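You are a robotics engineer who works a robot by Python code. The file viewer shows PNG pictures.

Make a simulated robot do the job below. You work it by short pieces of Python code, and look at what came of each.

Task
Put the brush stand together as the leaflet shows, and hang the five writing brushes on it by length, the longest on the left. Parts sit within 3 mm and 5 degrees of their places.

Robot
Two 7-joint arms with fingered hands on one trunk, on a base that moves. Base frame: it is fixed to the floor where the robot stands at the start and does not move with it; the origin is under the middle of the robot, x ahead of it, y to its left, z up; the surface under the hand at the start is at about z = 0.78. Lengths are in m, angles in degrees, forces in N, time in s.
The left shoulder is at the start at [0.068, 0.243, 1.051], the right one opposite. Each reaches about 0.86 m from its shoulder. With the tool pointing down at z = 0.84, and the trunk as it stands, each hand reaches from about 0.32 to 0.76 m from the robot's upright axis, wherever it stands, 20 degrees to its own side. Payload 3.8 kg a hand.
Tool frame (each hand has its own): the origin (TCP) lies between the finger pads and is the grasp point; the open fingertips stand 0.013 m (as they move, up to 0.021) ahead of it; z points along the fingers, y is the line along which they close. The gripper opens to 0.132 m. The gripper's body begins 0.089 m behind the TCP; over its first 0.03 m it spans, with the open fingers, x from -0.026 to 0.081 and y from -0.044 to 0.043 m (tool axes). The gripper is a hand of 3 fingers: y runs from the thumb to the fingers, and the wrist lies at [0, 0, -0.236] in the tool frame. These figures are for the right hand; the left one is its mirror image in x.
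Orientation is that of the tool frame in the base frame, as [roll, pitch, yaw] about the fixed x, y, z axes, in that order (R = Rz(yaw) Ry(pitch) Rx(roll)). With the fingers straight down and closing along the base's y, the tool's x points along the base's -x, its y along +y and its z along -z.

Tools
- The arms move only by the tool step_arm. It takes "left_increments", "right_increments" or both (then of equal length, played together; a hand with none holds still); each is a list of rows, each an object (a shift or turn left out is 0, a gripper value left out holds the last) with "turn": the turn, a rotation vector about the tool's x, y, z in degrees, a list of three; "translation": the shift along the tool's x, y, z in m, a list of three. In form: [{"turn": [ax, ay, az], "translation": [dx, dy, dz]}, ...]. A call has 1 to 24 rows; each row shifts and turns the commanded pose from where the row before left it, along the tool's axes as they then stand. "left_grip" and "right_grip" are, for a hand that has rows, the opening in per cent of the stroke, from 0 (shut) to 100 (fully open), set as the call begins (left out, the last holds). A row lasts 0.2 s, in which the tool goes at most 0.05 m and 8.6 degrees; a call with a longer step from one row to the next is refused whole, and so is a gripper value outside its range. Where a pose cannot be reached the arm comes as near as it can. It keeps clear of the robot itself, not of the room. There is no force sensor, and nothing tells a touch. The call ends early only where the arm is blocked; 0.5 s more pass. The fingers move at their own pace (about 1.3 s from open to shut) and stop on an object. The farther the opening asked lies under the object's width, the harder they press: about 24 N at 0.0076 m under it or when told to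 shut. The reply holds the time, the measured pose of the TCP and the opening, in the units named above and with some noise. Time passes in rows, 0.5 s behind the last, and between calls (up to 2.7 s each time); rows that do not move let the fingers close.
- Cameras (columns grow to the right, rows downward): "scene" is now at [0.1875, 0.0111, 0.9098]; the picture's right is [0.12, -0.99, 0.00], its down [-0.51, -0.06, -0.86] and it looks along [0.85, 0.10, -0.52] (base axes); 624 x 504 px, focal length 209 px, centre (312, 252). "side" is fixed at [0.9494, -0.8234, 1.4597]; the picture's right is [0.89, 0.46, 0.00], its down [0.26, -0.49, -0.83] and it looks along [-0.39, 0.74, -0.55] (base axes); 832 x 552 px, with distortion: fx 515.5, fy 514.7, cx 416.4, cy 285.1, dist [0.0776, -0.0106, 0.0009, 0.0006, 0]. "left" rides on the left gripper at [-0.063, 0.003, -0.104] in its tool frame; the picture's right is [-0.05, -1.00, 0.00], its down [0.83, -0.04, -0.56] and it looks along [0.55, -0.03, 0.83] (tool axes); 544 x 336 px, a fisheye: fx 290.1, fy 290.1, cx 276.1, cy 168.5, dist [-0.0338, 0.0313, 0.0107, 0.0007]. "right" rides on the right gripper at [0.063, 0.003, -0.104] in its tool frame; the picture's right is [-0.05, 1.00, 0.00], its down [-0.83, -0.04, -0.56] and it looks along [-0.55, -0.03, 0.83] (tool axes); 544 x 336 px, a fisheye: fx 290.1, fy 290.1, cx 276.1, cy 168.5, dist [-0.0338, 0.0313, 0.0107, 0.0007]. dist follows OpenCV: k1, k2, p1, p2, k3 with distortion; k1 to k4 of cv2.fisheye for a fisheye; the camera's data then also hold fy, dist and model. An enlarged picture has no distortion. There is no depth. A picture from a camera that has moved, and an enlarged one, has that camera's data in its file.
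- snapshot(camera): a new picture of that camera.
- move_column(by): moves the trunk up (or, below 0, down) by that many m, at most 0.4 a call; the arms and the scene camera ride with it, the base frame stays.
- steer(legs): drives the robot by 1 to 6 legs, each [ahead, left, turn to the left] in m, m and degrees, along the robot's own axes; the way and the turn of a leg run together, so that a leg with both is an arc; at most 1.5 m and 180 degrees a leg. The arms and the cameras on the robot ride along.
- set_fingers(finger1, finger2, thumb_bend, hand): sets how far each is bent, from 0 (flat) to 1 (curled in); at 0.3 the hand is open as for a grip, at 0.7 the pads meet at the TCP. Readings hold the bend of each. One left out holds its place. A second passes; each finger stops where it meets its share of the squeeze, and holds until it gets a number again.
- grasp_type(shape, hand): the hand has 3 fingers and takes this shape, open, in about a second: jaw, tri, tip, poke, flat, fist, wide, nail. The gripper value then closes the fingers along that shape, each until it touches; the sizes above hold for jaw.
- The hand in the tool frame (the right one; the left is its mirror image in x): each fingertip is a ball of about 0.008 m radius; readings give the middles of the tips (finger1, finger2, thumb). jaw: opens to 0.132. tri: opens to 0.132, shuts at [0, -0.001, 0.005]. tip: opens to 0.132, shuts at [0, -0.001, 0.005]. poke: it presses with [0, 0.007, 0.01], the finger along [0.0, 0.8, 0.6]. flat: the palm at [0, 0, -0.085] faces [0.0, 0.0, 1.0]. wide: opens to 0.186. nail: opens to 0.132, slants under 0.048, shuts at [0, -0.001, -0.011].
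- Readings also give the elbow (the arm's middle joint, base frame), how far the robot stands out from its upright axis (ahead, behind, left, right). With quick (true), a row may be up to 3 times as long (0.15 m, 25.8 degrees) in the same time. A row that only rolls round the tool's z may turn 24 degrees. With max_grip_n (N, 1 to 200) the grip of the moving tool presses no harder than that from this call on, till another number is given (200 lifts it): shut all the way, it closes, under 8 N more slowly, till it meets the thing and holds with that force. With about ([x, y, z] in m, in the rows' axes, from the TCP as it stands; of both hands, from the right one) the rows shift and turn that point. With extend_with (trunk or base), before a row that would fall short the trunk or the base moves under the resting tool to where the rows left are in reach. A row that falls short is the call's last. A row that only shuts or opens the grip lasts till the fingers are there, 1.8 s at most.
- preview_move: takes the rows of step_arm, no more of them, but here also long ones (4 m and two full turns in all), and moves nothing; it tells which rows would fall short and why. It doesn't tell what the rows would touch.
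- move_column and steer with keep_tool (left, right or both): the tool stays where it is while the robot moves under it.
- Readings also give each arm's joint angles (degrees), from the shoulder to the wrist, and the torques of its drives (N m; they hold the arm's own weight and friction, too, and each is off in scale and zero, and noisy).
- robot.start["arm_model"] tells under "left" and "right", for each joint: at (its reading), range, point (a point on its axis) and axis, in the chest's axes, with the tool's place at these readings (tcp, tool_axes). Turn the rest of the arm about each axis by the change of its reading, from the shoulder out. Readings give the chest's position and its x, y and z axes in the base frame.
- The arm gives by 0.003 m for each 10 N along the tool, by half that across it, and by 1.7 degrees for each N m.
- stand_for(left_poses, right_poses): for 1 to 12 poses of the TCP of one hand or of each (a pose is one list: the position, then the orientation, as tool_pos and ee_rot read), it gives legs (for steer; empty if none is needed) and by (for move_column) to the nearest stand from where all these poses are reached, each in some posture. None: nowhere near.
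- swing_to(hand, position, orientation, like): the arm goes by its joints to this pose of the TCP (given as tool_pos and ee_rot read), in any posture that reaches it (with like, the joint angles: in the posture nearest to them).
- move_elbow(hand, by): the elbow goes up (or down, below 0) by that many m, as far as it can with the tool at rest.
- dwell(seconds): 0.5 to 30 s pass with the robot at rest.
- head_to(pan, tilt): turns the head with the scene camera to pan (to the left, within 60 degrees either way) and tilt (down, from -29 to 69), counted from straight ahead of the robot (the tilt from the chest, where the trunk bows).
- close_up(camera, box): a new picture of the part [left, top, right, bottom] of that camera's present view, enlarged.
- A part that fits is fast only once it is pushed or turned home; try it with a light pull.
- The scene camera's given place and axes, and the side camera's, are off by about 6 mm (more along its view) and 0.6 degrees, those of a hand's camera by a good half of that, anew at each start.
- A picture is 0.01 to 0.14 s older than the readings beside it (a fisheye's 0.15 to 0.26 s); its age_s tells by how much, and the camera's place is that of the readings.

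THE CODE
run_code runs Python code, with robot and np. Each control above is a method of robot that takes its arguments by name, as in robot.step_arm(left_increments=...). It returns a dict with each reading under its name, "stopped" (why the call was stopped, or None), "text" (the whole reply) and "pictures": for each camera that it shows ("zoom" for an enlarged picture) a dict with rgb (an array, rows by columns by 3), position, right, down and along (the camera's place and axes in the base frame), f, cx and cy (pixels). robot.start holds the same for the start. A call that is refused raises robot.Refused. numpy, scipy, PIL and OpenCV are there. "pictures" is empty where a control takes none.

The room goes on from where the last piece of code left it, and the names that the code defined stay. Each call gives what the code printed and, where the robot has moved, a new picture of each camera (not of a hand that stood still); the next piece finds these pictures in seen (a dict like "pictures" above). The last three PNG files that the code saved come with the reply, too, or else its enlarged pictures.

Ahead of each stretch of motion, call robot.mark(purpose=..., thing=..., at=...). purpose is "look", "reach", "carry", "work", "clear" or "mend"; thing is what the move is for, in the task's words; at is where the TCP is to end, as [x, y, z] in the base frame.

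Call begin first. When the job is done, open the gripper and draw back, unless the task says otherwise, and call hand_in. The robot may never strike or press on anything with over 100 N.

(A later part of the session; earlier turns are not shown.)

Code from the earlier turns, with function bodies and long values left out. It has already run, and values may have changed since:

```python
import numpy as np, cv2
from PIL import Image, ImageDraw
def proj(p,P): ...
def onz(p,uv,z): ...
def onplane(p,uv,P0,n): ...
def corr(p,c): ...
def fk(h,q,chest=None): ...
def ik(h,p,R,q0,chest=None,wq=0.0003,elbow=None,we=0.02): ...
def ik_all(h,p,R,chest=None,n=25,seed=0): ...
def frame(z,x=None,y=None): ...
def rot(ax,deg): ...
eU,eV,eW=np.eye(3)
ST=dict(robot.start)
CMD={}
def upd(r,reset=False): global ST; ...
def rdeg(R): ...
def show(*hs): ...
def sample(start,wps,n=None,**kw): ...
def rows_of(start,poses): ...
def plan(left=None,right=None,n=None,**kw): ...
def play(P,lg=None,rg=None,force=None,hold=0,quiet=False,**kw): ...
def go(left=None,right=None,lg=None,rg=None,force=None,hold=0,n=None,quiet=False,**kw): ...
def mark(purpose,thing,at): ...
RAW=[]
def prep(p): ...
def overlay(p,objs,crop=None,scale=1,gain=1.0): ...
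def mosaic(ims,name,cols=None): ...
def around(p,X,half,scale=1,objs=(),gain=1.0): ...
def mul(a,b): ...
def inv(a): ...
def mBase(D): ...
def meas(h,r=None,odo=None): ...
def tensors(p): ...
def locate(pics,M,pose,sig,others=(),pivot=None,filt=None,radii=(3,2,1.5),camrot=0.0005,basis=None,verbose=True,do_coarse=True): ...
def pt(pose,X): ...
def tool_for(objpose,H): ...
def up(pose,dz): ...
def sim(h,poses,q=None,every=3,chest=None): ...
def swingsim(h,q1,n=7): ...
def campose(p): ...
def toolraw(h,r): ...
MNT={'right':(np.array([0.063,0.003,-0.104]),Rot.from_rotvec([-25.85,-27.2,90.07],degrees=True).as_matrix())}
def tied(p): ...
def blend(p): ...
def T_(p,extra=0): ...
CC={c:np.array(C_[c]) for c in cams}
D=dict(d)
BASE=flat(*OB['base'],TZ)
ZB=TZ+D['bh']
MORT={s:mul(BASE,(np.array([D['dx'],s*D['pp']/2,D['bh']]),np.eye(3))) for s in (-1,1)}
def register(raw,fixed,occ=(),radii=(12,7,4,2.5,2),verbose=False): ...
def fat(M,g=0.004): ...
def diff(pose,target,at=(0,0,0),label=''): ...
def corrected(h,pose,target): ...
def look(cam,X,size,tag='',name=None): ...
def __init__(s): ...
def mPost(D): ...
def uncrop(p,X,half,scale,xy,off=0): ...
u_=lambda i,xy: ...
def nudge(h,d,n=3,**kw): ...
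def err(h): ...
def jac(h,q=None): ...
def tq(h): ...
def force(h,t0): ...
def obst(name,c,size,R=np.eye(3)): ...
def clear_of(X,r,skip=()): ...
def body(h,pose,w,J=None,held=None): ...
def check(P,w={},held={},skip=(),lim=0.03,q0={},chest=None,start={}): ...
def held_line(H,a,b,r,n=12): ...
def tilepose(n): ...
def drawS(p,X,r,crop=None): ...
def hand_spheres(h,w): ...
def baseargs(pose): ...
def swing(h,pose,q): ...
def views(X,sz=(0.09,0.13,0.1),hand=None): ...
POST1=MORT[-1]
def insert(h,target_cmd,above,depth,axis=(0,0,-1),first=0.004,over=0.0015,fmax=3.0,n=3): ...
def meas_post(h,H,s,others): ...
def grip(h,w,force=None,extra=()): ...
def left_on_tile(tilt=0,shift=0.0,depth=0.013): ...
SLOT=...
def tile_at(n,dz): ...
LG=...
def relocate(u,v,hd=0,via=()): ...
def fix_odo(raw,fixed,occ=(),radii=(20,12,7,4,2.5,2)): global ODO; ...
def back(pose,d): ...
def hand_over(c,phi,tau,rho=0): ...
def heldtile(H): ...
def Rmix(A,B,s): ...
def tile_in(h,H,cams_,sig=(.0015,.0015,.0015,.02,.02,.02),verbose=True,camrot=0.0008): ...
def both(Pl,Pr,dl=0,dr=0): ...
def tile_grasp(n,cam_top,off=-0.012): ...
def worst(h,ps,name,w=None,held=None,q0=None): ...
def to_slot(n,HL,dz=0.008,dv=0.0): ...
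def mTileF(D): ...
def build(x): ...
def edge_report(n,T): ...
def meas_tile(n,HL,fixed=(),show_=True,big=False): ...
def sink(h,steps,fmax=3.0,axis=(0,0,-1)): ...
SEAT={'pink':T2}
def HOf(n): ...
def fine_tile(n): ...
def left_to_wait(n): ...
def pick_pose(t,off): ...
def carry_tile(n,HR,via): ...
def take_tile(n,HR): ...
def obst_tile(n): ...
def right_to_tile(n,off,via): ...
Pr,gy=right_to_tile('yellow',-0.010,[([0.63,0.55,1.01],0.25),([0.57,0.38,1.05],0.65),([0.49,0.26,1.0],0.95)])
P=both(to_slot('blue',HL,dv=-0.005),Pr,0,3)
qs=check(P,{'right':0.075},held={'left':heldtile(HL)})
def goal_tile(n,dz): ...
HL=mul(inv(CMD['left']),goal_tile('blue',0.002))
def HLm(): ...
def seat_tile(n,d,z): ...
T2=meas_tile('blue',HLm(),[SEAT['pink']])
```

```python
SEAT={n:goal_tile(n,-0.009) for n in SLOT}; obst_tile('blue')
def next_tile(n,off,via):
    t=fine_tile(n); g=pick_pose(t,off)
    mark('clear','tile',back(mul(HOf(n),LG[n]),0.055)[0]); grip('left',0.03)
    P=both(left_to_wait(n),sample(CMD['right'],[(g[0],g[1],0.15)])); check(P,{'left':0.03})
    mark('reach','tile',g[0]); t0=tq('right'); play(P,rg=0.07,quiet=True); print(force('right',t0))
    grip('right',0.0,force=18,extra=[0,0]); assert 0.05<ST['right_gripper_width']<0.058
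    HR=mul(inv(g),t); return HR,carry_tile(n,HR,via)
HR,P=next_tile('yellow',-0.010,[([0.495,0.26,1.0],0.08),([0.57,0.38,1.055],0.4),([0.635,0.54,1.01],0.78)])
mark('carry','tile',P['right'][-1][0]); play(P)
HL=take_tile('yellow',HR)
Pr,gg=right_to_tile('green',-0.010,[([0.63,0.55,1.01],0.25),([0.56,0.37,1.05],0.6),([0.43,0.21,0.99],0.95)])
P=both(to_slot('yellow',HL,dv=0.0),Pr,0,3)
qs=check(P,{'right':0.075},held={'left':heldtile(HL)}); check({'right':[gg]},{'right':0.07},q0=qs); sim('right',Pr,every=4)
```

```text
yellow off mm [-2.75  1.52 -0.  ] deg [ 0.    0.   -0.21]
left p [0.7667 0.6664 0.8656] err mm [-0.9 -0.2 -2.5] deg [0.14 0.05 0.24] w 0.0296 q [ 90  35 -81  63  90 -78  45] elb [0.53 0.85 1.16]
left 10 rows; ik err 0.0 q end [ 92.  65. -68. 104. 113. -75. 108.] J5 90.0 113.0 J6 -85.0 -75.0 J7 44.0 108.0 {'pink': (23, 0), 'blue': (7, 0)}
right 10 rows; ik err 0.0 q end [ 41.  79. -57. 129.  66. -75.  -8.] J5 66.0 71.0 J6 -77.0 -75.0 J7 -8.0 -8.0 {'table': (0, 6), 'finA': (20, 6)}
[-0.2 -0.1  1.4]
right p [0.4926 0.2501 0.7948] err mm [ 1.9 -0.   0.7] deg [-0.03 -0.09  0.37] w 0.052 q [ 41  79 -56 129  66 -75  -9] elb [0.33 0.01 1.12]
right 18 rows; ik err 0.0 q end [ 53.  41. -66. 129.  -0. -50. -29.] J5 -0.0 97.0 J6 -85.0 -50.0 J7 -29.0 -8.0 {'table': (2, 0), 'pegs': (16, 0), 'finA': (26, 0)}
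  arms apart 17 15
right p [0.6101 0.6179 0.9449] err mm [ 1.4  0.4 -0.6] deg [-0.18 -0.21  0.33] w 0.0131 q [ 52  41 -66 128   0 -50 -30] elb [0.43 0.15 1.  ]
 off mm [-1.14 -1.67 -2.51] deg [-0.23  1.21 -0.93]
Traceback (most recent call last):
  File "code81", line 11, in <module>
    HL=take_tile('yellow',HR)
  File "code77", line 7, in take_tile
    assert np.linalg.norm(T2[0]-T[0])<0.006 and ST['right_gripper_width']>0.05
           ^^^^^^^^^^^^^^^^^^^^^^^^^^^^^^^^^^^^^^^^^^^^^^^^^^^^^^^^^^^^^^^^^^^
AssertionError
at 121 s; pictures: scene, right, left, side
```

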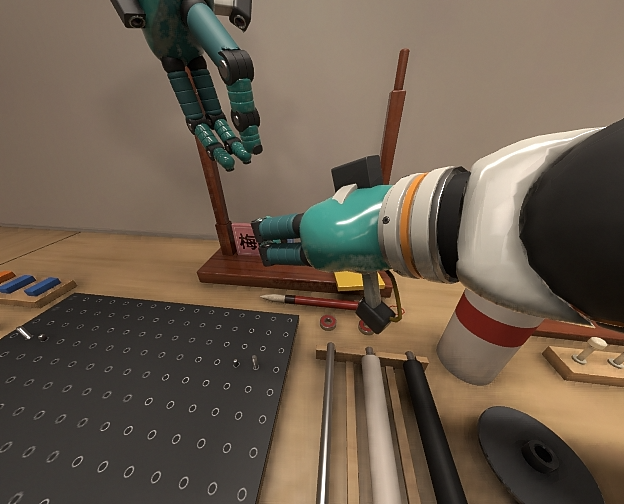

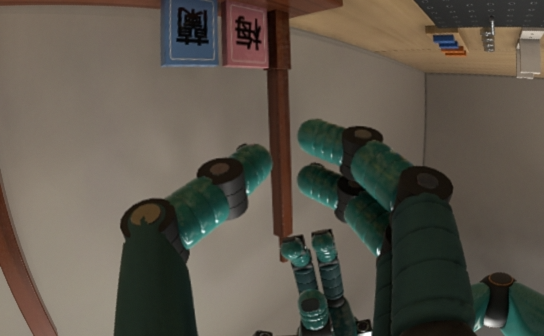

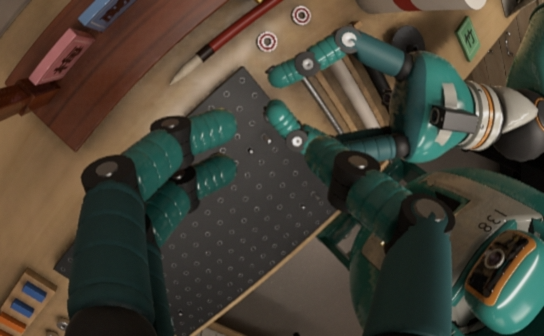

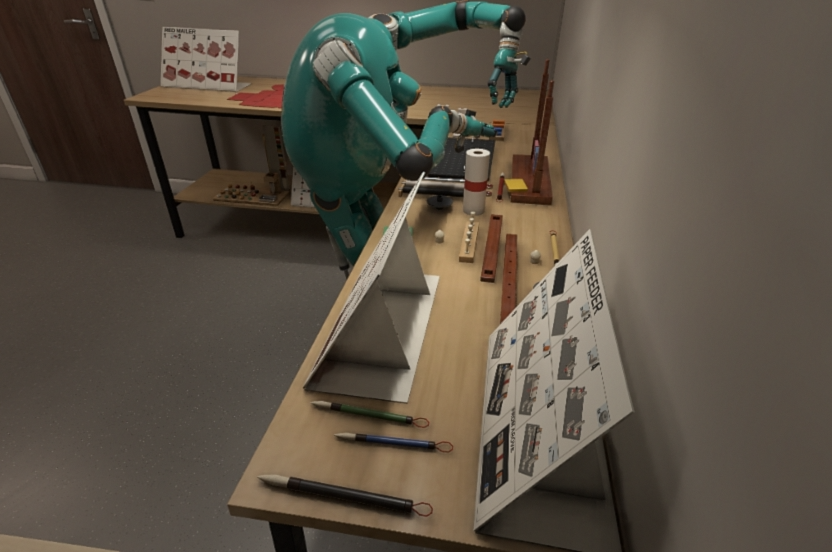

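```python
a=look('side',[0.72,0.56,0.82],0.22); b_=look('scene',[0.71,0.53,0.81],0.16); c=look('left',[0.71,0.55,0.81],0.2)
ob_=[dict(M=mBase(D),pose=BASE),dict(M=mPost(D),pose=POST1)]
mosaic([overlay(T_(a),ob_,(150,50,700,500),1,1.3),overlay(T_(b_),[],None,0.89,1.3),overlay(T_(c),[],None,0.82,1.3)],'a.png')
```

```text
at 121 s; pictures: a.png
```

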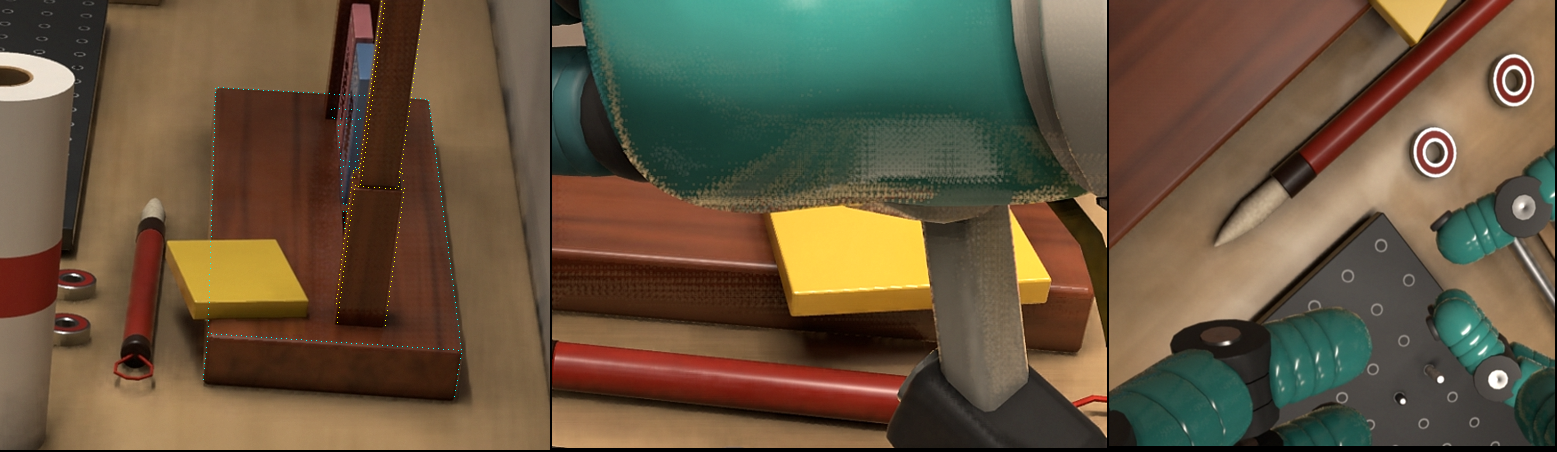

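```python
pa_=T_(a); cs=onz(pa_,np.array([(167,240),(276,239),(308,302),(191,303)])+[150,50],ZB+0.010); print(cs)
c0=cs.mean(0); d_=cs[0]+cs[1]-cs[2]-cs[3]; ty=(np.array([c0[0],c0[1],ZB]),rot(eW,np.degrees(np.arctan2(d_[1],d_[0]))))
pics=register([a,b_,c],[(mBase(D),BASE)],[(fat(mTileF(D)),ty),(fat(mPost(D)),POST1)])
ty=locate(pics,mTileF(D),ty,[.002,.003,.0002,1e-4,1e-4,.04]); print(ty[0],rdeg(ty[1]))
obst('post1b',MORT[-1][0]+[0,0,0.0365],[0.024,0.024,0.073]); obst('post2b',MORT[1][0]+[0,0,0.0365],[0.024,0.024,0.073])
for off in (0,0.008,0.014):
    g=(pt(ty,[off,0,0.0130]),frame(-eW,-ty[1][:,0])); q0=ik('right',*g,np.array([80,40,-70,70,76,-84,-110.]))[0]
    check({'right':[g]},{'right':0.07},q0={'right':q0})
mosaic([around(pics[0],ty[0],(100,70),2,[dict(M=mTileF(D),pose=ty)])],'a.png')
```

```text
[[0.6675 0.5421 0.816 ]
 [0.724  0.5529 0.816 ]
 [0.7394 0.4707 0.816 ]
 [0.6813 0.4597 0.816 ]]
p0 0:79/0.38 | p1 0:147/0.54 | p2 0:32/0.29
  sd mm [0.2  0.17 0.16] deg [0.01 0.01 0.19]
[0.7032 0.5084 0.8059] [ -0.0001   0.0001 101.1553]
right 1 rows; ik err 0.0 q end [  81.   27.  -73.   71.   77.  -82. -132.] J5 77.0 77.0 J6 -82.0 -82.0 J7 -132.0 -132.0 {'table': (24, 0), 'base': (0, 0), 'post1': (14, 0), 'plate': (27, 0), 'post1b': (13, 0)}
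right 1 rows; ik err 0.0 q end [  81.   26.  -73.   70.   77.  -82. -131.] J5 77.0 77.0 J6 -82.0 -82.0 J7 -131.0 -131.0 {'table': (24, 0), 'base': (0, 0), 'post1': (17, 0), 'plate': (25, 0), 'post1b': (21, 0)}
right 1 rows; ik err 0.0 q end [  81.   25.  -73.   70.   77.  -82. -131.] J5 77.0 77.0 J6 -82.0 -82.0 J7 -131.0 -131.0 {'table': (24, 0), 'base': (0, 0), 'post1': (15, 0), 'plate': (24, 0), 'post1b': (27, 0)}
at 121 s; pictures: a.png
```

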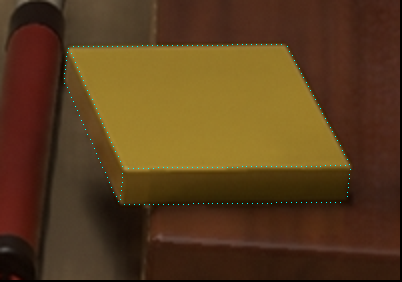

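```python
g=(pt(ty,[0.005,0,0.0135]),frame(-eW,-ty[1][:,0])); p,R=CMD['right']
P=plan(right=[([0.645,0.56,0.93],Rmix(R,g[1],0.55)),(g[0]+[-0.015,0,0.06],g[1]),(g[0]+[0,0,0.022],g[1],0.5)])
check(P,{'right':0.072})
mark('mend','tile',g[0]); play(P,rg=0.072,hold=1)
p_=T_(look('right',ty[0],0.13)); t2=locate([p_],mTileF(D),ty,[.002,.002,1e-5,1e-5,1e-5,.01],do_coarse=False,radii=(8,5,3,2),verbose=False); diff(t2,ty); diff(meas('right'),CMD['right'])
```

```text
right 14 rows; ik err 0.0 q end [  94.   30.  -92.   72.   95.  -71. -130.] J5 6.0 96.0 J6 -73.0 -41.0 J7 -130.0 -32.0 {'roll': (18, 4), 'roll2': (25, 5), 'base': (21, 13), 'post1': (17, 13), 'post1b': (18, 13)}
right p [0.7014 0.5127 0.8423] err mm [-0.8 -0.6  0.9] deg [-0.12  0.08  0.22] w 0.0715 q [  99   30  -99   73  101  -66 -130] elb [0.54 0.29 1.19]
 off mm [0.73 2.04 0.  ] deg [0.   0.   0.05]
 off mm [ 0.41  0.89 -0.85] deg [-0.1   0.1  -0.22]
at 124 s; pictures: scene, right, side
```

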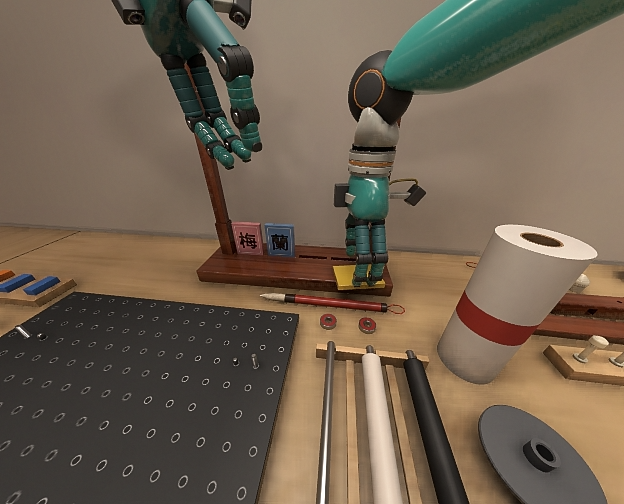

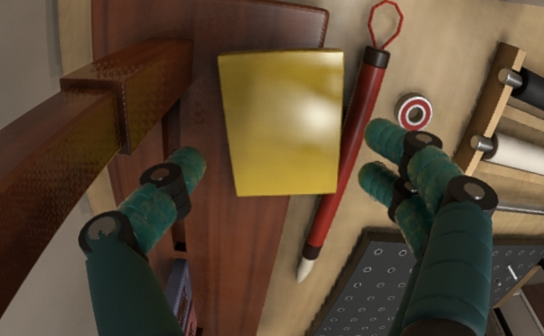

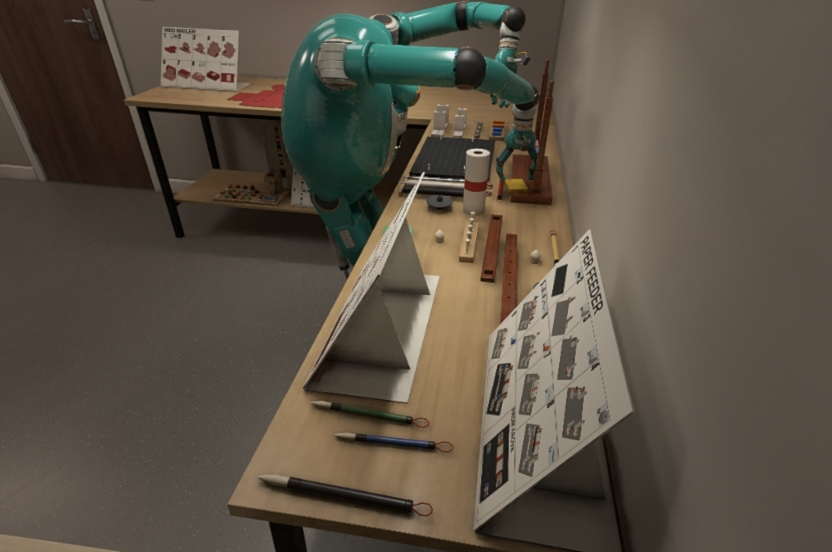

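```python
def touch_down(h,target,steps=(0.0009,0.0009,0.0009),f0=1.5,rg=None):
    t0=tq(h); go(**{h:[(target[0],target[1],0.2)]},quiet=True,**({} if rg is None else {('rg' if h=='right' else 'lg'):rg})); f=force(h,t0); print(round(meas(h)[0][2],4),f)
    for s in steps:
        if f[2]<-f0: break
        nudge(h,[0,0,-s],1,quiet=True); f=force(h,t0); print(round(meas(h)[0][2],4),f)
tyy=(0.5*(ty[0]+t2[0]),ty[1]); g=(pt(tyy,[0.005,0,0.0125]),g[1])
touch_down('right',g,rg=0.068)
grip('right',0.0,force=14,extra=[0,0,0]); print(ST['right_fingertips'])
HR=mul(inv(CMD['right']),tyy)
nudge('right',[-0.004,0,0.03],4)
a=look('side',pt(CMD['right'],[0,0,0.008]),0.1); b_=look('scene',pt(CMD['right'],[0,0,0.008]),0.1)
mosaic([around(T_(a),pt(CMD['right'],[0,0,0.008]),(110,60),2.4,[],1.4),around(T_(b_),pt(CMD['right'],[0,0,0.008]),(200,120),1.2,[],1.4)],'a.png')
```

```text
0.8209 [-0.   2.  -6.3]
right p [0.7054 0.513  0.821 ] err mm [ 4.3 -0.5  2.6] deg [ 0.04 -0.71  0.13] w 0.0535 q [  97   28 -100   72   99  -64 -130] elb [0.54 0.29 1.18]
[[0.0118, 0.0321, 0.0047], [-0.0122, 0.0313, 0.0049], [0.0002, -0.0397, 0.0043]]
right p [0.6973 0.5126 0.8486] err mm [ 0.1 -0.9  0.2] deg [-0.08 -0.12  0.22] w 0.0523 q [  99   31  -98   75  100  -67 -129] elb [0.54 0.28 1.19]
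at 128 s; pictures: scene, right, side, a.png
```

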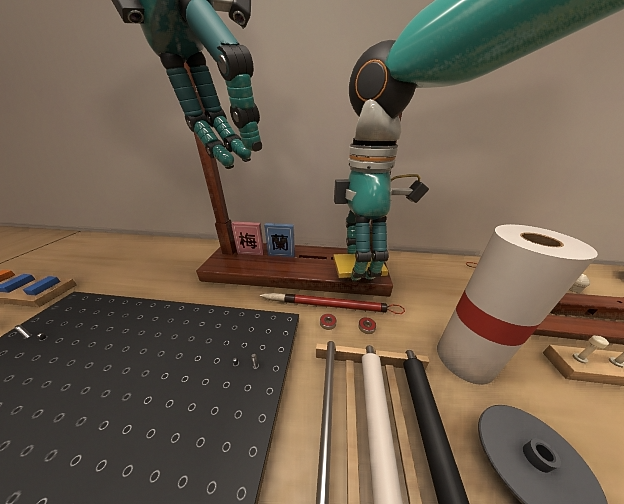

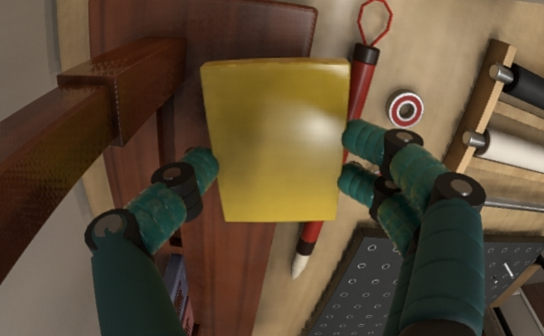

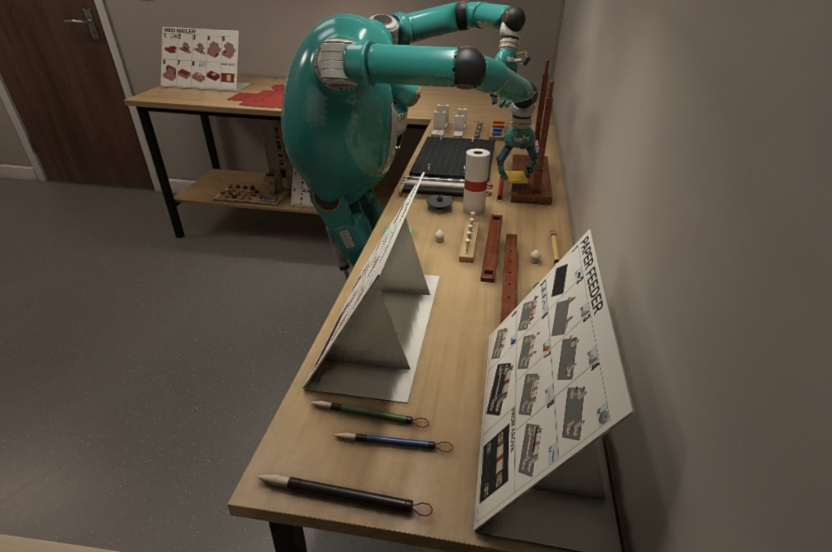

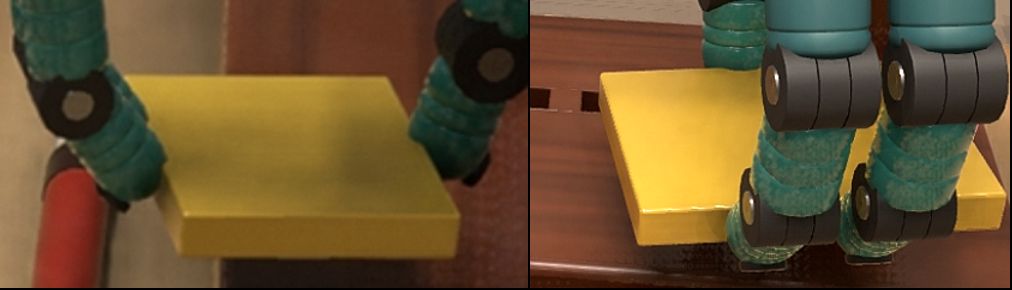

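```python
def inhand_only(p,H,M,sig=(.003,.003,.002,.03,.03,.03)):
    q=corr(dict(p,position=MNT[p['cam']][0],right=MNT[p['cam']][1][:,0],down=MNT[p['cam']][1][:,1],along=MNT[p['cam']][1][:,2]),CC[p['cam']]); prep(q)
    return locate([q],M,H,sig,radii=(5,3,2),camrot=1e-6,verbose=False),q
def report_hold(H):
    print('centre',(H[0]*1000).round(1),'upper face z at thumb side / finger side',[round(onplane(dict(position=[0,y,-1],right=eU,down=eV,along=eW,f=1,cx=0,cy=0),(0,0),pt(H,[0,0,D['tt']]),H[1][:,2])[2]*1000,1) for y in (-0.029,0.029)],'tilt',(H[1][:,2]*57.3).round(1)[:2])
rr=[p for p in RAW if p['cam']=='right' and 0.05<p['st']['right_gripper_width']<0.056]
print([(p['st']['clock'],p['st']['right_gripper_width']) for p in rr])
Hp=(np.array([0.0112,0.001,0.0148]),frame(-eW,eU)); Hb=(np.array([-0.004,0,0.0148]),frame(-eW,-eU))
for p,H in ((rr[0],Hp),(rr[1],Hp),(rr[3],Hb)): report_hold(inhand_only(p,H,mTileF(D))[0])
p_=look('right',pt(CMD['right'],[0,0,0.008]),0.14); Hy,q=inhand_only(p_,(np.array([0.005,-0.003,0.0148]),frame(-eW,-eU)),mTileF(D)); report_hold(Hy)
mosaic([overlay(q,[dict(M=mTileF(D),pose=Hy)],None,0.6)],'a.png')
```

```text
[(69.2, 0.0528), (74.4, 0.0528), (77.7, 0.0528), (99.4, 0.0522), (102.8, 0.0522)]
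centre [11.2  1.  15.6] upper face z at thumb side / finger side [np.float64(5.0), np.float64(5.2)] tilt [1.4 0.2]
centre [11.2  1.  15.6] upper face z at thumb side / finger side [np.float64(5.0), np.float64(5.2)] tilt [1.3 0.2]
centre [-4.3  1.1 16.5] upper face z at thumb side / finger side [np.float64(7.4), np.float64(5.0)] tilt [-0.6 -2.4]
centre [ 5.4 -2.1 13.9] upper face z at thumb side / finger side [np.float64(4.0), np.float64(3.4)] tilt [-0.7 -0.7]
at 128 s; pictures: a.png
```

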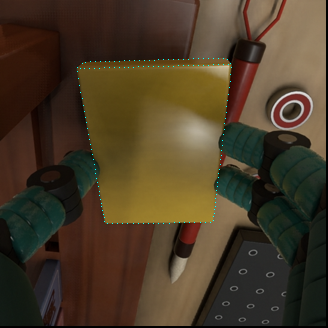

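```python
HR=(np.array([0.0054,-0.002,0.0135]),frame(-eW,-eU))
HY=hand_over((0.655,0.61,0.92),72,25,0)
FL=(np.array([0,0,D['tt']]),rot(eU,180))      # real tile = held tile turned over about its long axis
rp=tool_for(HY,HR); lgy=mul(mul(HY,FL),LG['yellow'])
lw=back(lgy,0.06); lw=(lw[0]-HY[1][:,2]*0.035,lw[1])
p,R=CMD['right']; pl,Rl=CMD['left']
Pr=sample(CMD['right'],[(p+[-0.03,0.015,0.04],Rmix(R,rp[1],0.2),0.6),(rp[0],rp[1],0.6)])
Pl=sample(CMD['left'],[([0.62,0.73,1.04],rot(eW,-75)@Rl),lw])
P=both(Pl,Pr,0,4); qs=check(P,held={'right':heldtile(HR)}); sim('left',Pl,every=5)
ps=sample(lgy,[mul(tile_at('yellow',0.05),LG['yellow']),mul(tile_at('yellow',0),LG['yellow'])])
check({'left':[lgy]+ps,'right':[rp]*(len(ps)+1)},{'left':0.03},q0=qs)
```

```text
left 22 rows; ik err 0.0 q end [  84.   44.  -55.   68.  107. -101.  -67.] J5 107.0 118.0 J6 -107.0 -77.0 J7 -67.0 103.0 {'post2': (18, 21)}
right 22 rows; ik err 0.0 q end [ 69.  52. -75. 110.  67. -14. -86.] J5 67.0 100.0 J6 -67.0 -14.0 J7 -129.0 -86.0 {'roll': (23, 14), 'roll2': (23, 13), 'base': (25, 0), 'post1': (17, 0), 'post1b': (15, 0)}
  arms apart 32 21
l [0.627 0.661 1.032] [ 91.  65. -67. 102. 114. -77. 103.] 0.0 0.0 elb [0.47 0.99 1.23]
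l [0.623 0.699 1.036] [ 91.  59. -66.  89. 118. -97.  60.] 0.0 0.0 elb [0.49 0.96 1.22]
l [0.628 0.72  1.034] [  92.   54.  -65.   84.  113. -107.   21.] 0.0 0.0 elb [0.5  0.94 1.21]
l [0.656 0.697 1.014] [  87.   51.  -60.   81.  109. -103.  -18.] 0.0 0.0 elb [0.51 0.94 1.19]
l [0.685 0.67  0.992] [  84.   45.  -55.   70.  107. -101.  -62.] 0.0 0.0 elb [0.52 0.91 1.16]
l [0.688 0.667 0.99 ] [  84.   44.  -55.   68.  107. -101.  -67.] 0.0 0.0 elb [0.52 0.91 1.16]
left 17 rows; ik err 0.0 q end [ 85.  30. -68.  58.  89. -78.  43.] J5 89.0 105.0 J6 -94.0 -78.0 J7 -59.0 44.0 {'blue': (24, 16)}
right 17 rows; ik err 0.0 q end [ 69.  52. -75. 110.  67. -14. -86.] J5 67.0 67.0 J6 -14.0 -14.0 J7 -86.0 -86.0 {'roll': (23, 0), 'roll2': (24, 0)}
  arms apart -1 5
at 128 s; pictures: none, as the robot has not moved
```

```python
HY=hand_over((0.635,0.615,0.925),72,25,0)
rp=tool_for(HY,HR); lgy=mul(mul(HY,FL),LG['yellow']); lw=back(lgy,0.06); lw=(lw[0]-HY[1][:,2]*0.035,lw[1])
Pr=sample(CMD['right'],[(p+[-0.03,0.015,0.04],Rmix(R,rp[1],0.2),0.6),(rp[0],rp[1],0.6)])
Pl=sample(CMD['left'],[([0.62,0.72,1.04],rot(eW,-75)@Rl),lw])
P=both(Pl,Pr,0,4); qs=check(P,held={'right':heldtile(HR)})
mark('mend','tile',rp[0]); play(P)
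T=mul(CMD['right'],HR); p_=look('left',T[0],0.11)
I=T_(p_); ys=np.arange(0.04,-0.04,-0.0003); xs_=np.arange(0.05,-0.05,-0.0003); G=np.stack(np.meshgrid(xs_,-ys,indexing='ij')+(np.zeros((len(xs_),len(ys))),),-1)
uv=proj(I,G@T[1].T+T[0]).astype(np.float32)
mosaic([overlay(I,[],None,0.62,1.3),cv2.remap(I['rgb'],uv[...,0],uv[...,1],cv2.INTER_CUBIC)],'a.png')
```

```text
left 22 rows; ik err 0.0 q end [  82.   47.  -54.   75.  108. -100.  -63.] J5 108.0 118.0 J6 -107.0 -77.0 J7 -63.0 103.0 {'post2': (23, 21)}
right 22 rows; ik err 0.0 q end [ 66.  52. -71. 114.  58. -18. -78.] J5 58.0 100.0 J6 -67.0 -18.0 J7 -129.0 -78.0 {'roll': (17, 13), 'roll2': (20, 12), 'base': (25, 0), 'post1': (17, 0), 'post1b': (15, 0)}
  arms apart 32 21
left p [0.6676 0.6728 0.9947] err mm [ 0.   0.8 -0.1] deg [-0.27  0.16  0.07] w 0.0302 q [ 83  48 -56  76 110 -99 -63] elb [0.51 0.93 1.16]
right p [0.6286 0.6056 0.9371] err mm [-1.4 -0.5  1.5] deg [-0.13 -0.09  0.51] w 0.0522 q [ 68  53 -74 115  56 -16 -75] elb [0.47 0.12 1.1 ]
at 133 s; pictures: scene, right, left, side, a.png
```

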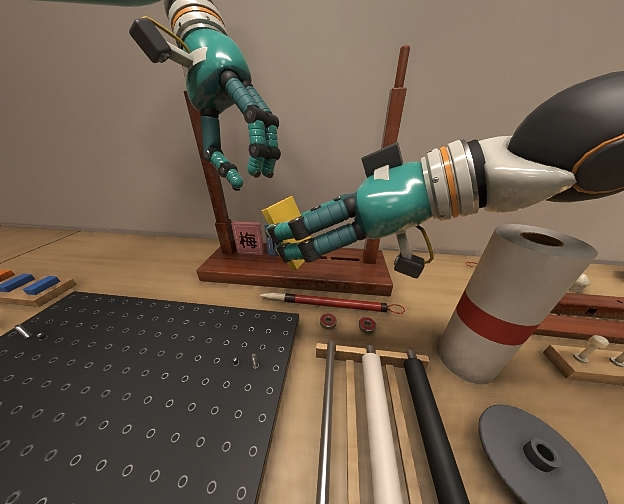

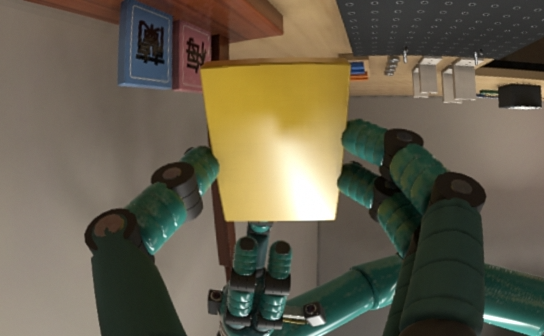

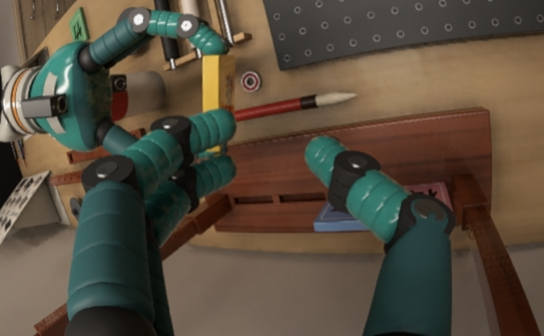

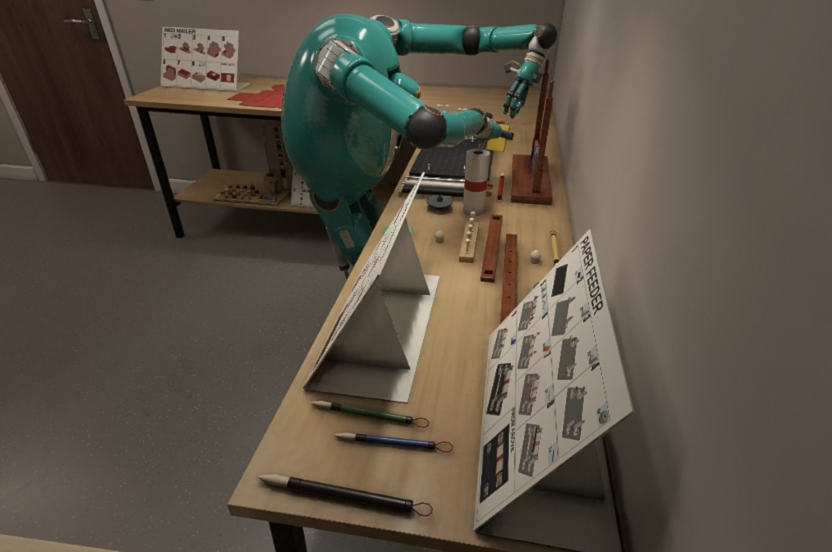

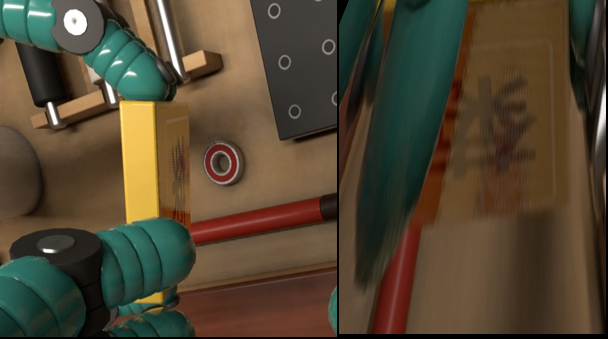

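```python
p_=look('left',T[0]+[-0.01,0,0],0.05); I=T_(p_)
im=Image.fromarray(np.clip(I['rgb']*1.5,0,255).astype(np.uint8)); c=proj(I,pt(T,[0,0,0])); 
crop=im.crop((int(c[0]-70),0,int(c[0]+90),544)).resize((640,330),Image.BICUBIC)
crop.save('a.png'); print(proj(I,[pt(T,[0.04,0,0]),pt(T,[-0.04,0,0])])-[c[0]-70,0])
```

```text
[[ 18.5697 417.1241]
 [105.4324 337.3952]]
at 133 s; pictures: a.png
```

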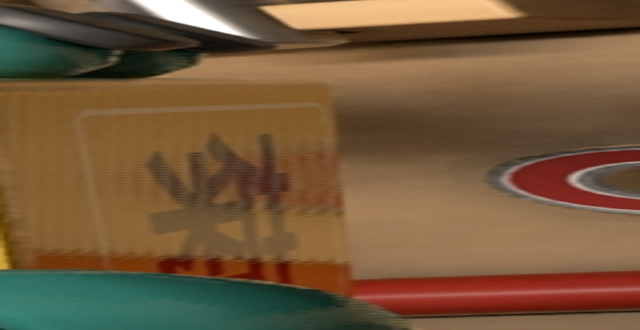

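```python
p,R=CMD['right']; t7=fk('right',ST['right_joint angles'])[1]; q_=np.array(ST['right_joint angles']); q_[6]+=5
sgn=np.sign(rdeg(t7.T@fk('right',q_)[1])[2]); print(sgn)
ang=np.array([7,13]+[16]*8+[15,11,6.]); ang*=180/ang.sum()
ps=[(p,R@rot(eW,sgn*a)) for a in np.cumsum(ang)]
check({'right':ps},held={'right':heldtile(HR)})
r=upd(robot.step_arm(right_increments=[{'turn':[0,0,float(sgn*a)]} for a in ang])); CMD['right']=ps[-1]; show('right')
HR=(np.array([0.0054,-0.002,0.0135-D['tt']]),np.eye(3))
LG['yellow']=left_on_tile(12)
T=mul(CMD['right'],HR); T2,pics=tile_in('right',HR,['right','scene','side','left'],verbose=False); diff(T2,T)
lp=mul(T,LG['yellow']); diff(CMD['left'],lp)
P=plan(left=[back(lp,0.04),(lp[0],lp[1],0.45)]); check(P,{'left':0.03})
mosaic([overlay(p,[dict(M=mTileF(D),pose=T)],None,230/p['rgb'].shape[0],1.3) for p in pics],'a.png')
```

```text
1.0
right 13 rows; ik err 0.0 q end [ 38.  30. -33. 113.  64. -51.  71.] J5 57.0 66.0 J6 -51.0 -18.0 J7 -70.0 71.0 {'roll': (13, 12), 'roll2': (12, 12)}
  arms apart 21 11
right p [0.6313 0.605  0.936 ] err mm [ 1.2 -1.1  0.4] deg [-0.1   0.03 -0.12] w 0.0522 q [ 38  30 -32 113  64 -52  71] elb [0.39 0.18 0.93]
 off mm [-2.93 -0.66  1.33] deg [-0.46  0.52  0.95]
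 off mm [-2.85  0.87  0.56] deg [-0.57  0.42  1.  ]
 off mm [  6.2  -33.85 -50.07] deg [0. 0. 0.]
left 4 rows; ik err 0.0 q end [ 80.  46. -57.  84. 108. -93. -56.] J5 108.0 110.0 J6 -98.0 -93.0 J7 -60.0 -56.0 {}
  arms apart 18 3
at 136 s; pictures: scene, right, side, a.png
```

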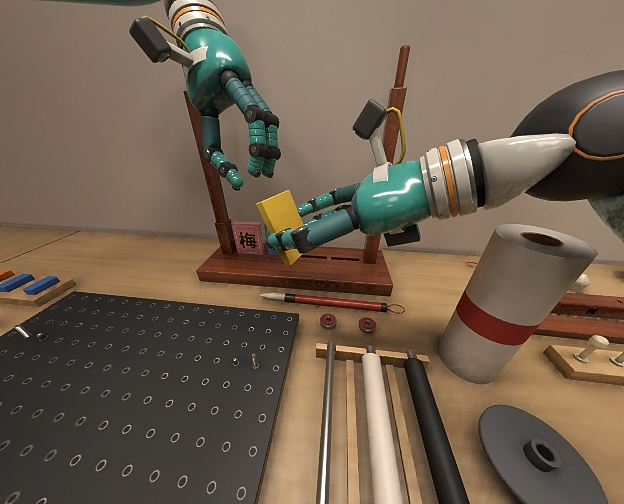

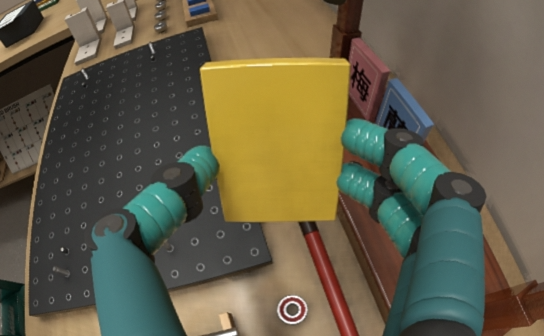

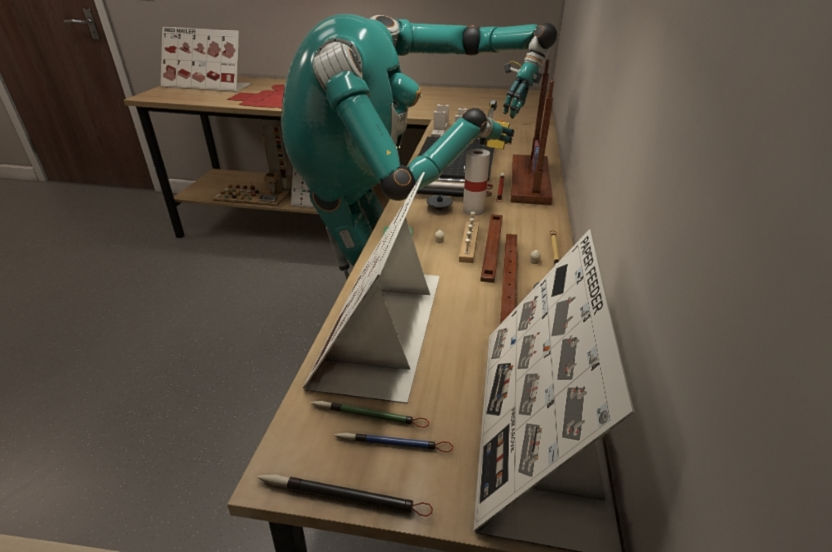

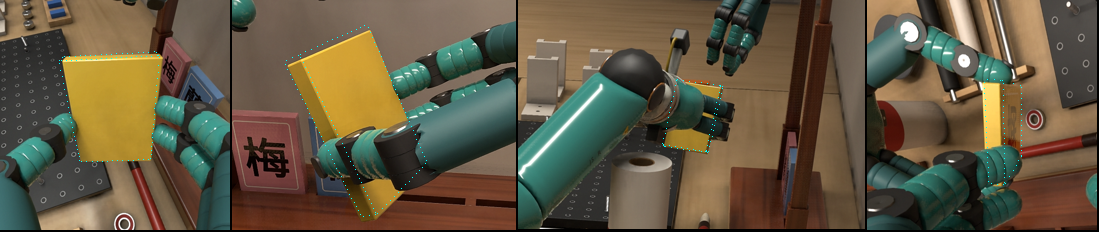

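```python
T=(0.5*(T[0]+T2[0]),T[1]); lp=mul(T,LG['yellow']); mark('reach','tile',lp[0])
go(left=[back(lp,0.04),(lp[0],lp[1],0.45)]); tl0=tq('left')
grip('left',0.0,force=22,extra=[0,0]); print(force('left',tl0),ST['left_fingertips'])
HL=mul(inv(CMD['left']),T)
hv=tool_for(tile_at('yellow',0.008),HL); pl,Rl=CMD['left']; zr=CMD['right'][1][:,2]
Pl=sample(CMD['left'],[(pl+zr*0.035+[0,0,0.015],Rl,0.6),([0.68,0.63,0.96],Rmix(Rl,hv[1],0.6)),(hv[0]+[-0.035,0,0.04],hv[1],0.8),(hv[0]+[0,0,0.02],hv[1],0.5),(hv[0],hv[1],0.3)])
gg=pick_pose(tilepose('green'),-0.006); p,R=CMD['right']
for nm,via in (('a',[(p+[-0.02,-0.03,0.07],Rmix(R,gg[1],0.2)),([0.54,0.42,1.06],Rmix(R,gg[1],0.55)),([0.42,0.22,0.99],Rmix(R,gg[1],0.95))]),):
    Pr=sample(CMD['right'],via+[(gg[0]+[0,0,0.12],gg[1]),up(gg,0.035)])
    P=both(Pl,Pr,0,2); qs=check(P,{'right':0.075},held={'left':heldtile(HL)}); sim('right',Pr,every=3)
print(rdeg(gg[1]@R.T))
```

```text
left p [0.6351 0.6294 0.9613] err mm [-1.4  1.1 -3.2] deg [-0.14  0.21  0.15] w 0.0302 q [ 80  46 -58  84 108 -92 -56] elb [0.51 0.92 1.14]
left p [0.6351 0.6291 0.9614] err mm [-1.4  0.9 -3.1] deg [-0.23  0.25  0.17] w 0.008 q [ 80  46 -58  84 108 -92 -56] elb [0.51 0.92 1.14]
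[0.4 1.1 0.4] [[-0.0123, 0.0122, 0.0034], [0.0118, 0.0125, 0.0049], [-0.0002, -0.0092, 0.0039]]
left 22 rows; ik err 0.0 q end [ 87.  31. -71.  59.  93. -77.  44.] J5 93.0 109.0 J6 -93.0 -77.0 J7 -58.0 50.0 {'base': (5, 20), 'post2': (28, 2), 'blue': (7, 18)}
right 22 rows; ik err 3.1 q end [-66. 113.  35. 140.  67. -49. -37.] J5 64.0 110.0 J6 -112.0 -49.0 J7 -49.0 70.0 {'roll': (13, 1), 'roll2': (12, 1)}
  arms apart 9 0
r [0.627 0.601 0.947] [ 40.  31. -32. 113.  67. -54.  68.] 0.0 0.0 elb [0.4  0.18 0.94]
r [0.606 0.566 1.007] [ 52.  39. -29. 114.  86. -69.  51.] 0.0 0.0 elb [0.44 0.15 1.01]
r [0.569 0.484 1.038] [ 56.  50. -24. 116. 101. -85.  33.] 0.0 0.0 elb [0.44 0.11 1.06]
r [0.526 0.397 1.049] [  56.   59.  -18.  121.  110. -100.   15.] 0.0 0.0 elb [0.42 0.07 1.1 ]
r [0.47  0.303 1.019] [  42.   70.   -8.  132.  109. -107.   -8.] 0.0 0.0 elb [0.35 0.02 1.11]
r [0.411 0.211 0.972] [ -2.  89.  21. 144. 100. -95. -41.] 0.2 0.0 elb [ 0.22 -0.02  1.17]
r [0.379 0.179 0.851] [-66. 108.  41. 142.  71. -55. -42.] 0.0 0.0 elb [ 0.22 -0.    1.27]
r [0.379 0.179 0.829] [-66. 113.  35. 140.  67. -49. -37.] 0.0 0.0 elb [0.25 0.   1.27]
[-58.3105 -49.1906 101.7187]
at 139 s; pictures: scene, left, side
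```

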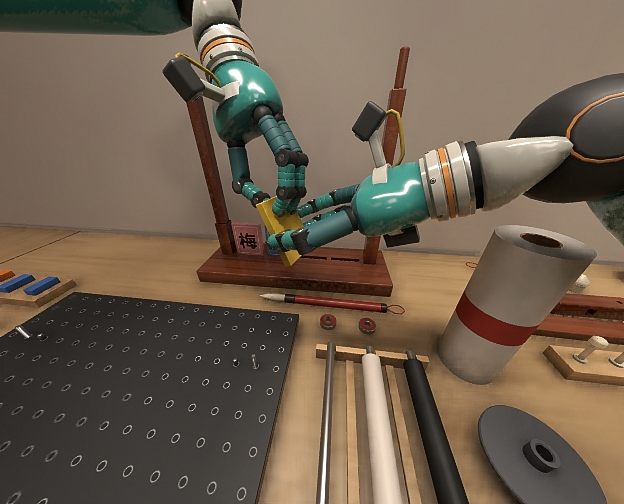

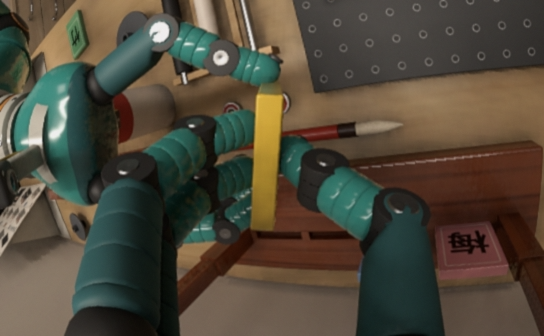

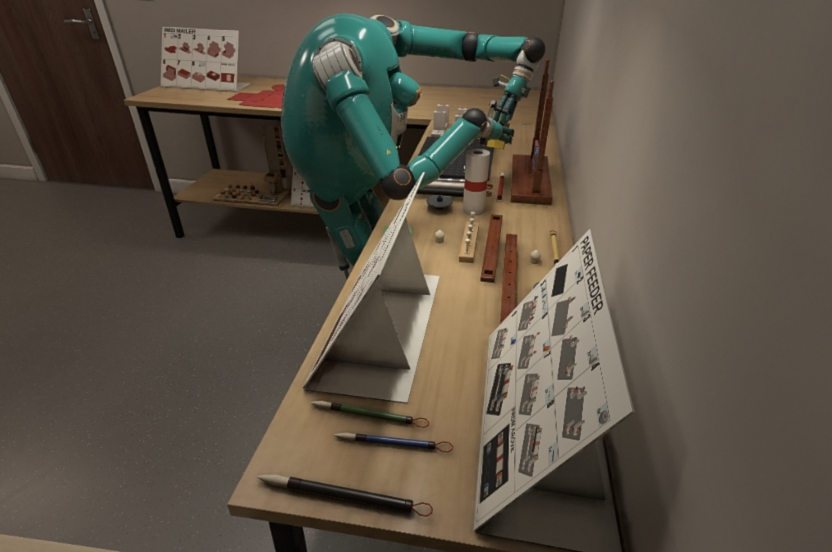

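```python
qe,e,a,J=ik('right',*CMD['right'],np.array([75,50,-85,115,50,-12,130.]),wq=0.0001,elbow=np.array([0.48,0.14,1.13]),we=0.02); print(qe.round(),e,J[1])
for q,J in sorted(ik_all('right',*gg,None,16),key=lambda a:a[1][1][2]): print(q.round(0),J[1].round(2))
via=[(p+[-0.01,-0.03,0.06],Rmix(R,gg[1],0.15)),([0.57,0.42,1.05],Rmix(R,gg[1],0.5)),([0.50,0.24,0.99],Rmix(R,gg[1],0.9)),([0.44,0.19,0.88],gg[1])]
Pr=sample(CMD['right'],via+[(gg[0]+[0.005,0,0.045],gg[1]),up(gg,0.028)])
sim('right',Pr,every=4); sim('right',Pr,qe,every=4)
```

```text
[ 76.  54. -84. 114.  36. -11. 129.] 2.844358343944029e-06 [0.4819 0.1304 1.1288]
[ -13.   34.   13.  140. -138.  115.   98.] [0.11 0.12 0.92]
[ -17.   52.    6.  140.   52. -101.  -68.] [0.11 0.05 0.99]
[ -17.   74.   -3.  140. -122.   82.  125.] [ 0.15 -0.    1.09]
[ -15.   85.  -11.  140. -120.   72.  131.] [ 0.18 -0.02  1.14]
[102.  -2. 147. 141. 126.  69. -46.] [0.53 0.41 1.15]
[ 39. 103. -76. 142.  57. -52. -35.] [ 0.26 -0.01  1.23]
[ -60.  130.   17.  137. -126.   33.  161.] [0.33 0.04 1.29]
[ -54.  147.    3.  137. -148.   20. -168.] [0.39 0.1  1.32]
r [0.628 0.6   0.948] [ 40.  32. -32. 113.  68. -54.  67.] 0.0 0.0 elb [0.4  0.18 0.95]
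r [0.601 0.517 1.016] [ 52.  45. -25. 113.  94. -76.  41.] 0.0 0.0 elb [0.44 0.13 1.03]
r [0.564 0.405 1.04 ] [ 56.  57. -20. 113. 107. -97.  14.] 0.0 0.0 elb [0.43 0.08 1.08]
r [0.52  0.292 1.007] [  46.   69.  -15.  122.  104. -108.  -16.] 0.0 0.0 elb [0.37 0.03 1.11]
r [0.451 0.199 0.901] [  8.  78.  -0. 137.  81. -97. -47.] 0.0 0.0 elb [ 0.24 -0.01  1.1 ]
r [0.379 0.179 0.822] [-19.  73.   4. 143.  63. -87. -55.] 0.0 0.0 elb [ 0.14 -0.    1.09]
r [0.628 0.6   0.948] [ 84.  56. -91. 114.  39.  -6. 128.] 0.0 0.0 elb [0.49 0.13 1.17]
r [0.601 0.517 1.016] [ 130.   59. -136.  114.   22.   27.  139.] 0.0 0.0 elb [0.46 0.17 1.36]
r [0.564 0.405 1.04 ] [ 145.   67. -147.  114.   -9.   46.  139.] 0.0 0.0 elb [0.4  0.14 1.41]
r [0.52  0.292 1.007] [ 147.   83. -147.  123.  -48.   56.  137.] 0.0 0.0 elb [0.34 0.08 1.38]
r [0.451 0.199 0.901] [ 132.  103. -147.  139.  -95.   58.  136.] 0.0 0.0 elb [0.28 0.01 1.3 ]
r [0.379 0.179 0.822] [ 108.  106. -147.  144. -124.   48.  146.] 0.1 0.0 elb [0.26 0.   1.27]
at 139 s; pictures: none, as the robot has not moved
```

```python
Pr=sample(CMD['right'],via+[(gg[0]+[0.012,0,0.04],gg[1]),(gg[0]+[0.0,0,0.022],gg[1])])
P=both(Pl,Pr,0,2); qs=check(P,{'right':0.075},held={'left':heldtile(HL)})
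pv=robot.preview_move(right_increments=rows_of(CMD['right'],Pr)); print(pv['text'][:150])
assert 'every row is in reach' in pv['text']
grip('right',0.075)
mark('carry','tile',tool_for(tile_at('yellow',-0.009),HL)[0])
play(P,hold=1)
def align_tile(n,fixed):
    global HL
    T2=meas_tile(n,HLm(),fixed,big=True,show_=False)
    go(left=[corrected('left',T2,goal_tile(n,0.002))],n=2,hold=1,quiet=True)
    HL=mul(inv(CMD['left']),goal_tile(n,0.002))
    return meas_tile(n,HLm(),fixed)
T2=align_tile('yellow',[SEAT['pink'],SEAT['blue']])
```

```text
left 23 rows; ik err 0.0 q end [ 87.  31. -71.  59.  93. -77.  44.] J5 93.0 109.0 J6 -93.0 -77.0 J7 -58.0 50.0 {'base': (5, 20), 'post2': (28, 2), 'blue': (7, 18)}
right 23 rows; ik err 0.0 q end [-19.  73.   2. 142.  62. -85. -55.] J5 62.0 107.0 J6 -108.0 -52.0 J7 -55.0 70.0 {'table': (22, 22), 'roll': (13, 1), 'roll2': (12, 1)}
  arms apart 9 0
every row is in reach
right fingertips at the last pose, as now bent (base frame): [[0.281, 0.308, 0.811], [0.303, 0.318, 0.81], [0.323, 0.251, 0.812]
right p [0.6313 0.605  0.936 ] err mm [ 1.2 -1.1  0.4] deg [-0.24 -0.1   0.12] w 0.0744 q [ 38  30 -33 113  64 -52  70] elb [0.39 0.18 0.93]
left p [0.7643 0.5982 0.8834] err mm [-2.1  0.7 -3.1] deg [-0.2   0.1  -0.25] w 0.0079 q [ 88  32 -73  60  94 -76  44] elb [0.53 0.84 1.15]
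right p [0.3815 0.1762 0.8163] err mm [ 2.8 -3.3  0.2] deg [ 0.13 -0.18  0.18] w 0.0745 q [-17  96 -10 142  65 -63 -45] elb [ 0.2  -0.02  1.2 ]
p0 0:162/0.48 1:174/0.27 | p1 0:13/0.52 1:133/0.23 | p2 0:91/0.51 1:80/0.32
lower edge u,v,z mm [-0.86 -0.05  7.14] turn u,v,z [-1.27  1.09 -1.36]
p0 0:104/0.32 1:143/0.23 | p1 0:18/1.10 1:134/0.21 | p2 0:100/0.41 1:75/0.35
lower edge u,v,z mm [-1.79 -1.15 -0.31] turn u,v,z [-0.2   0.36  0.26]
at 146 s; pictures: scene, right, left, side, a.png
```

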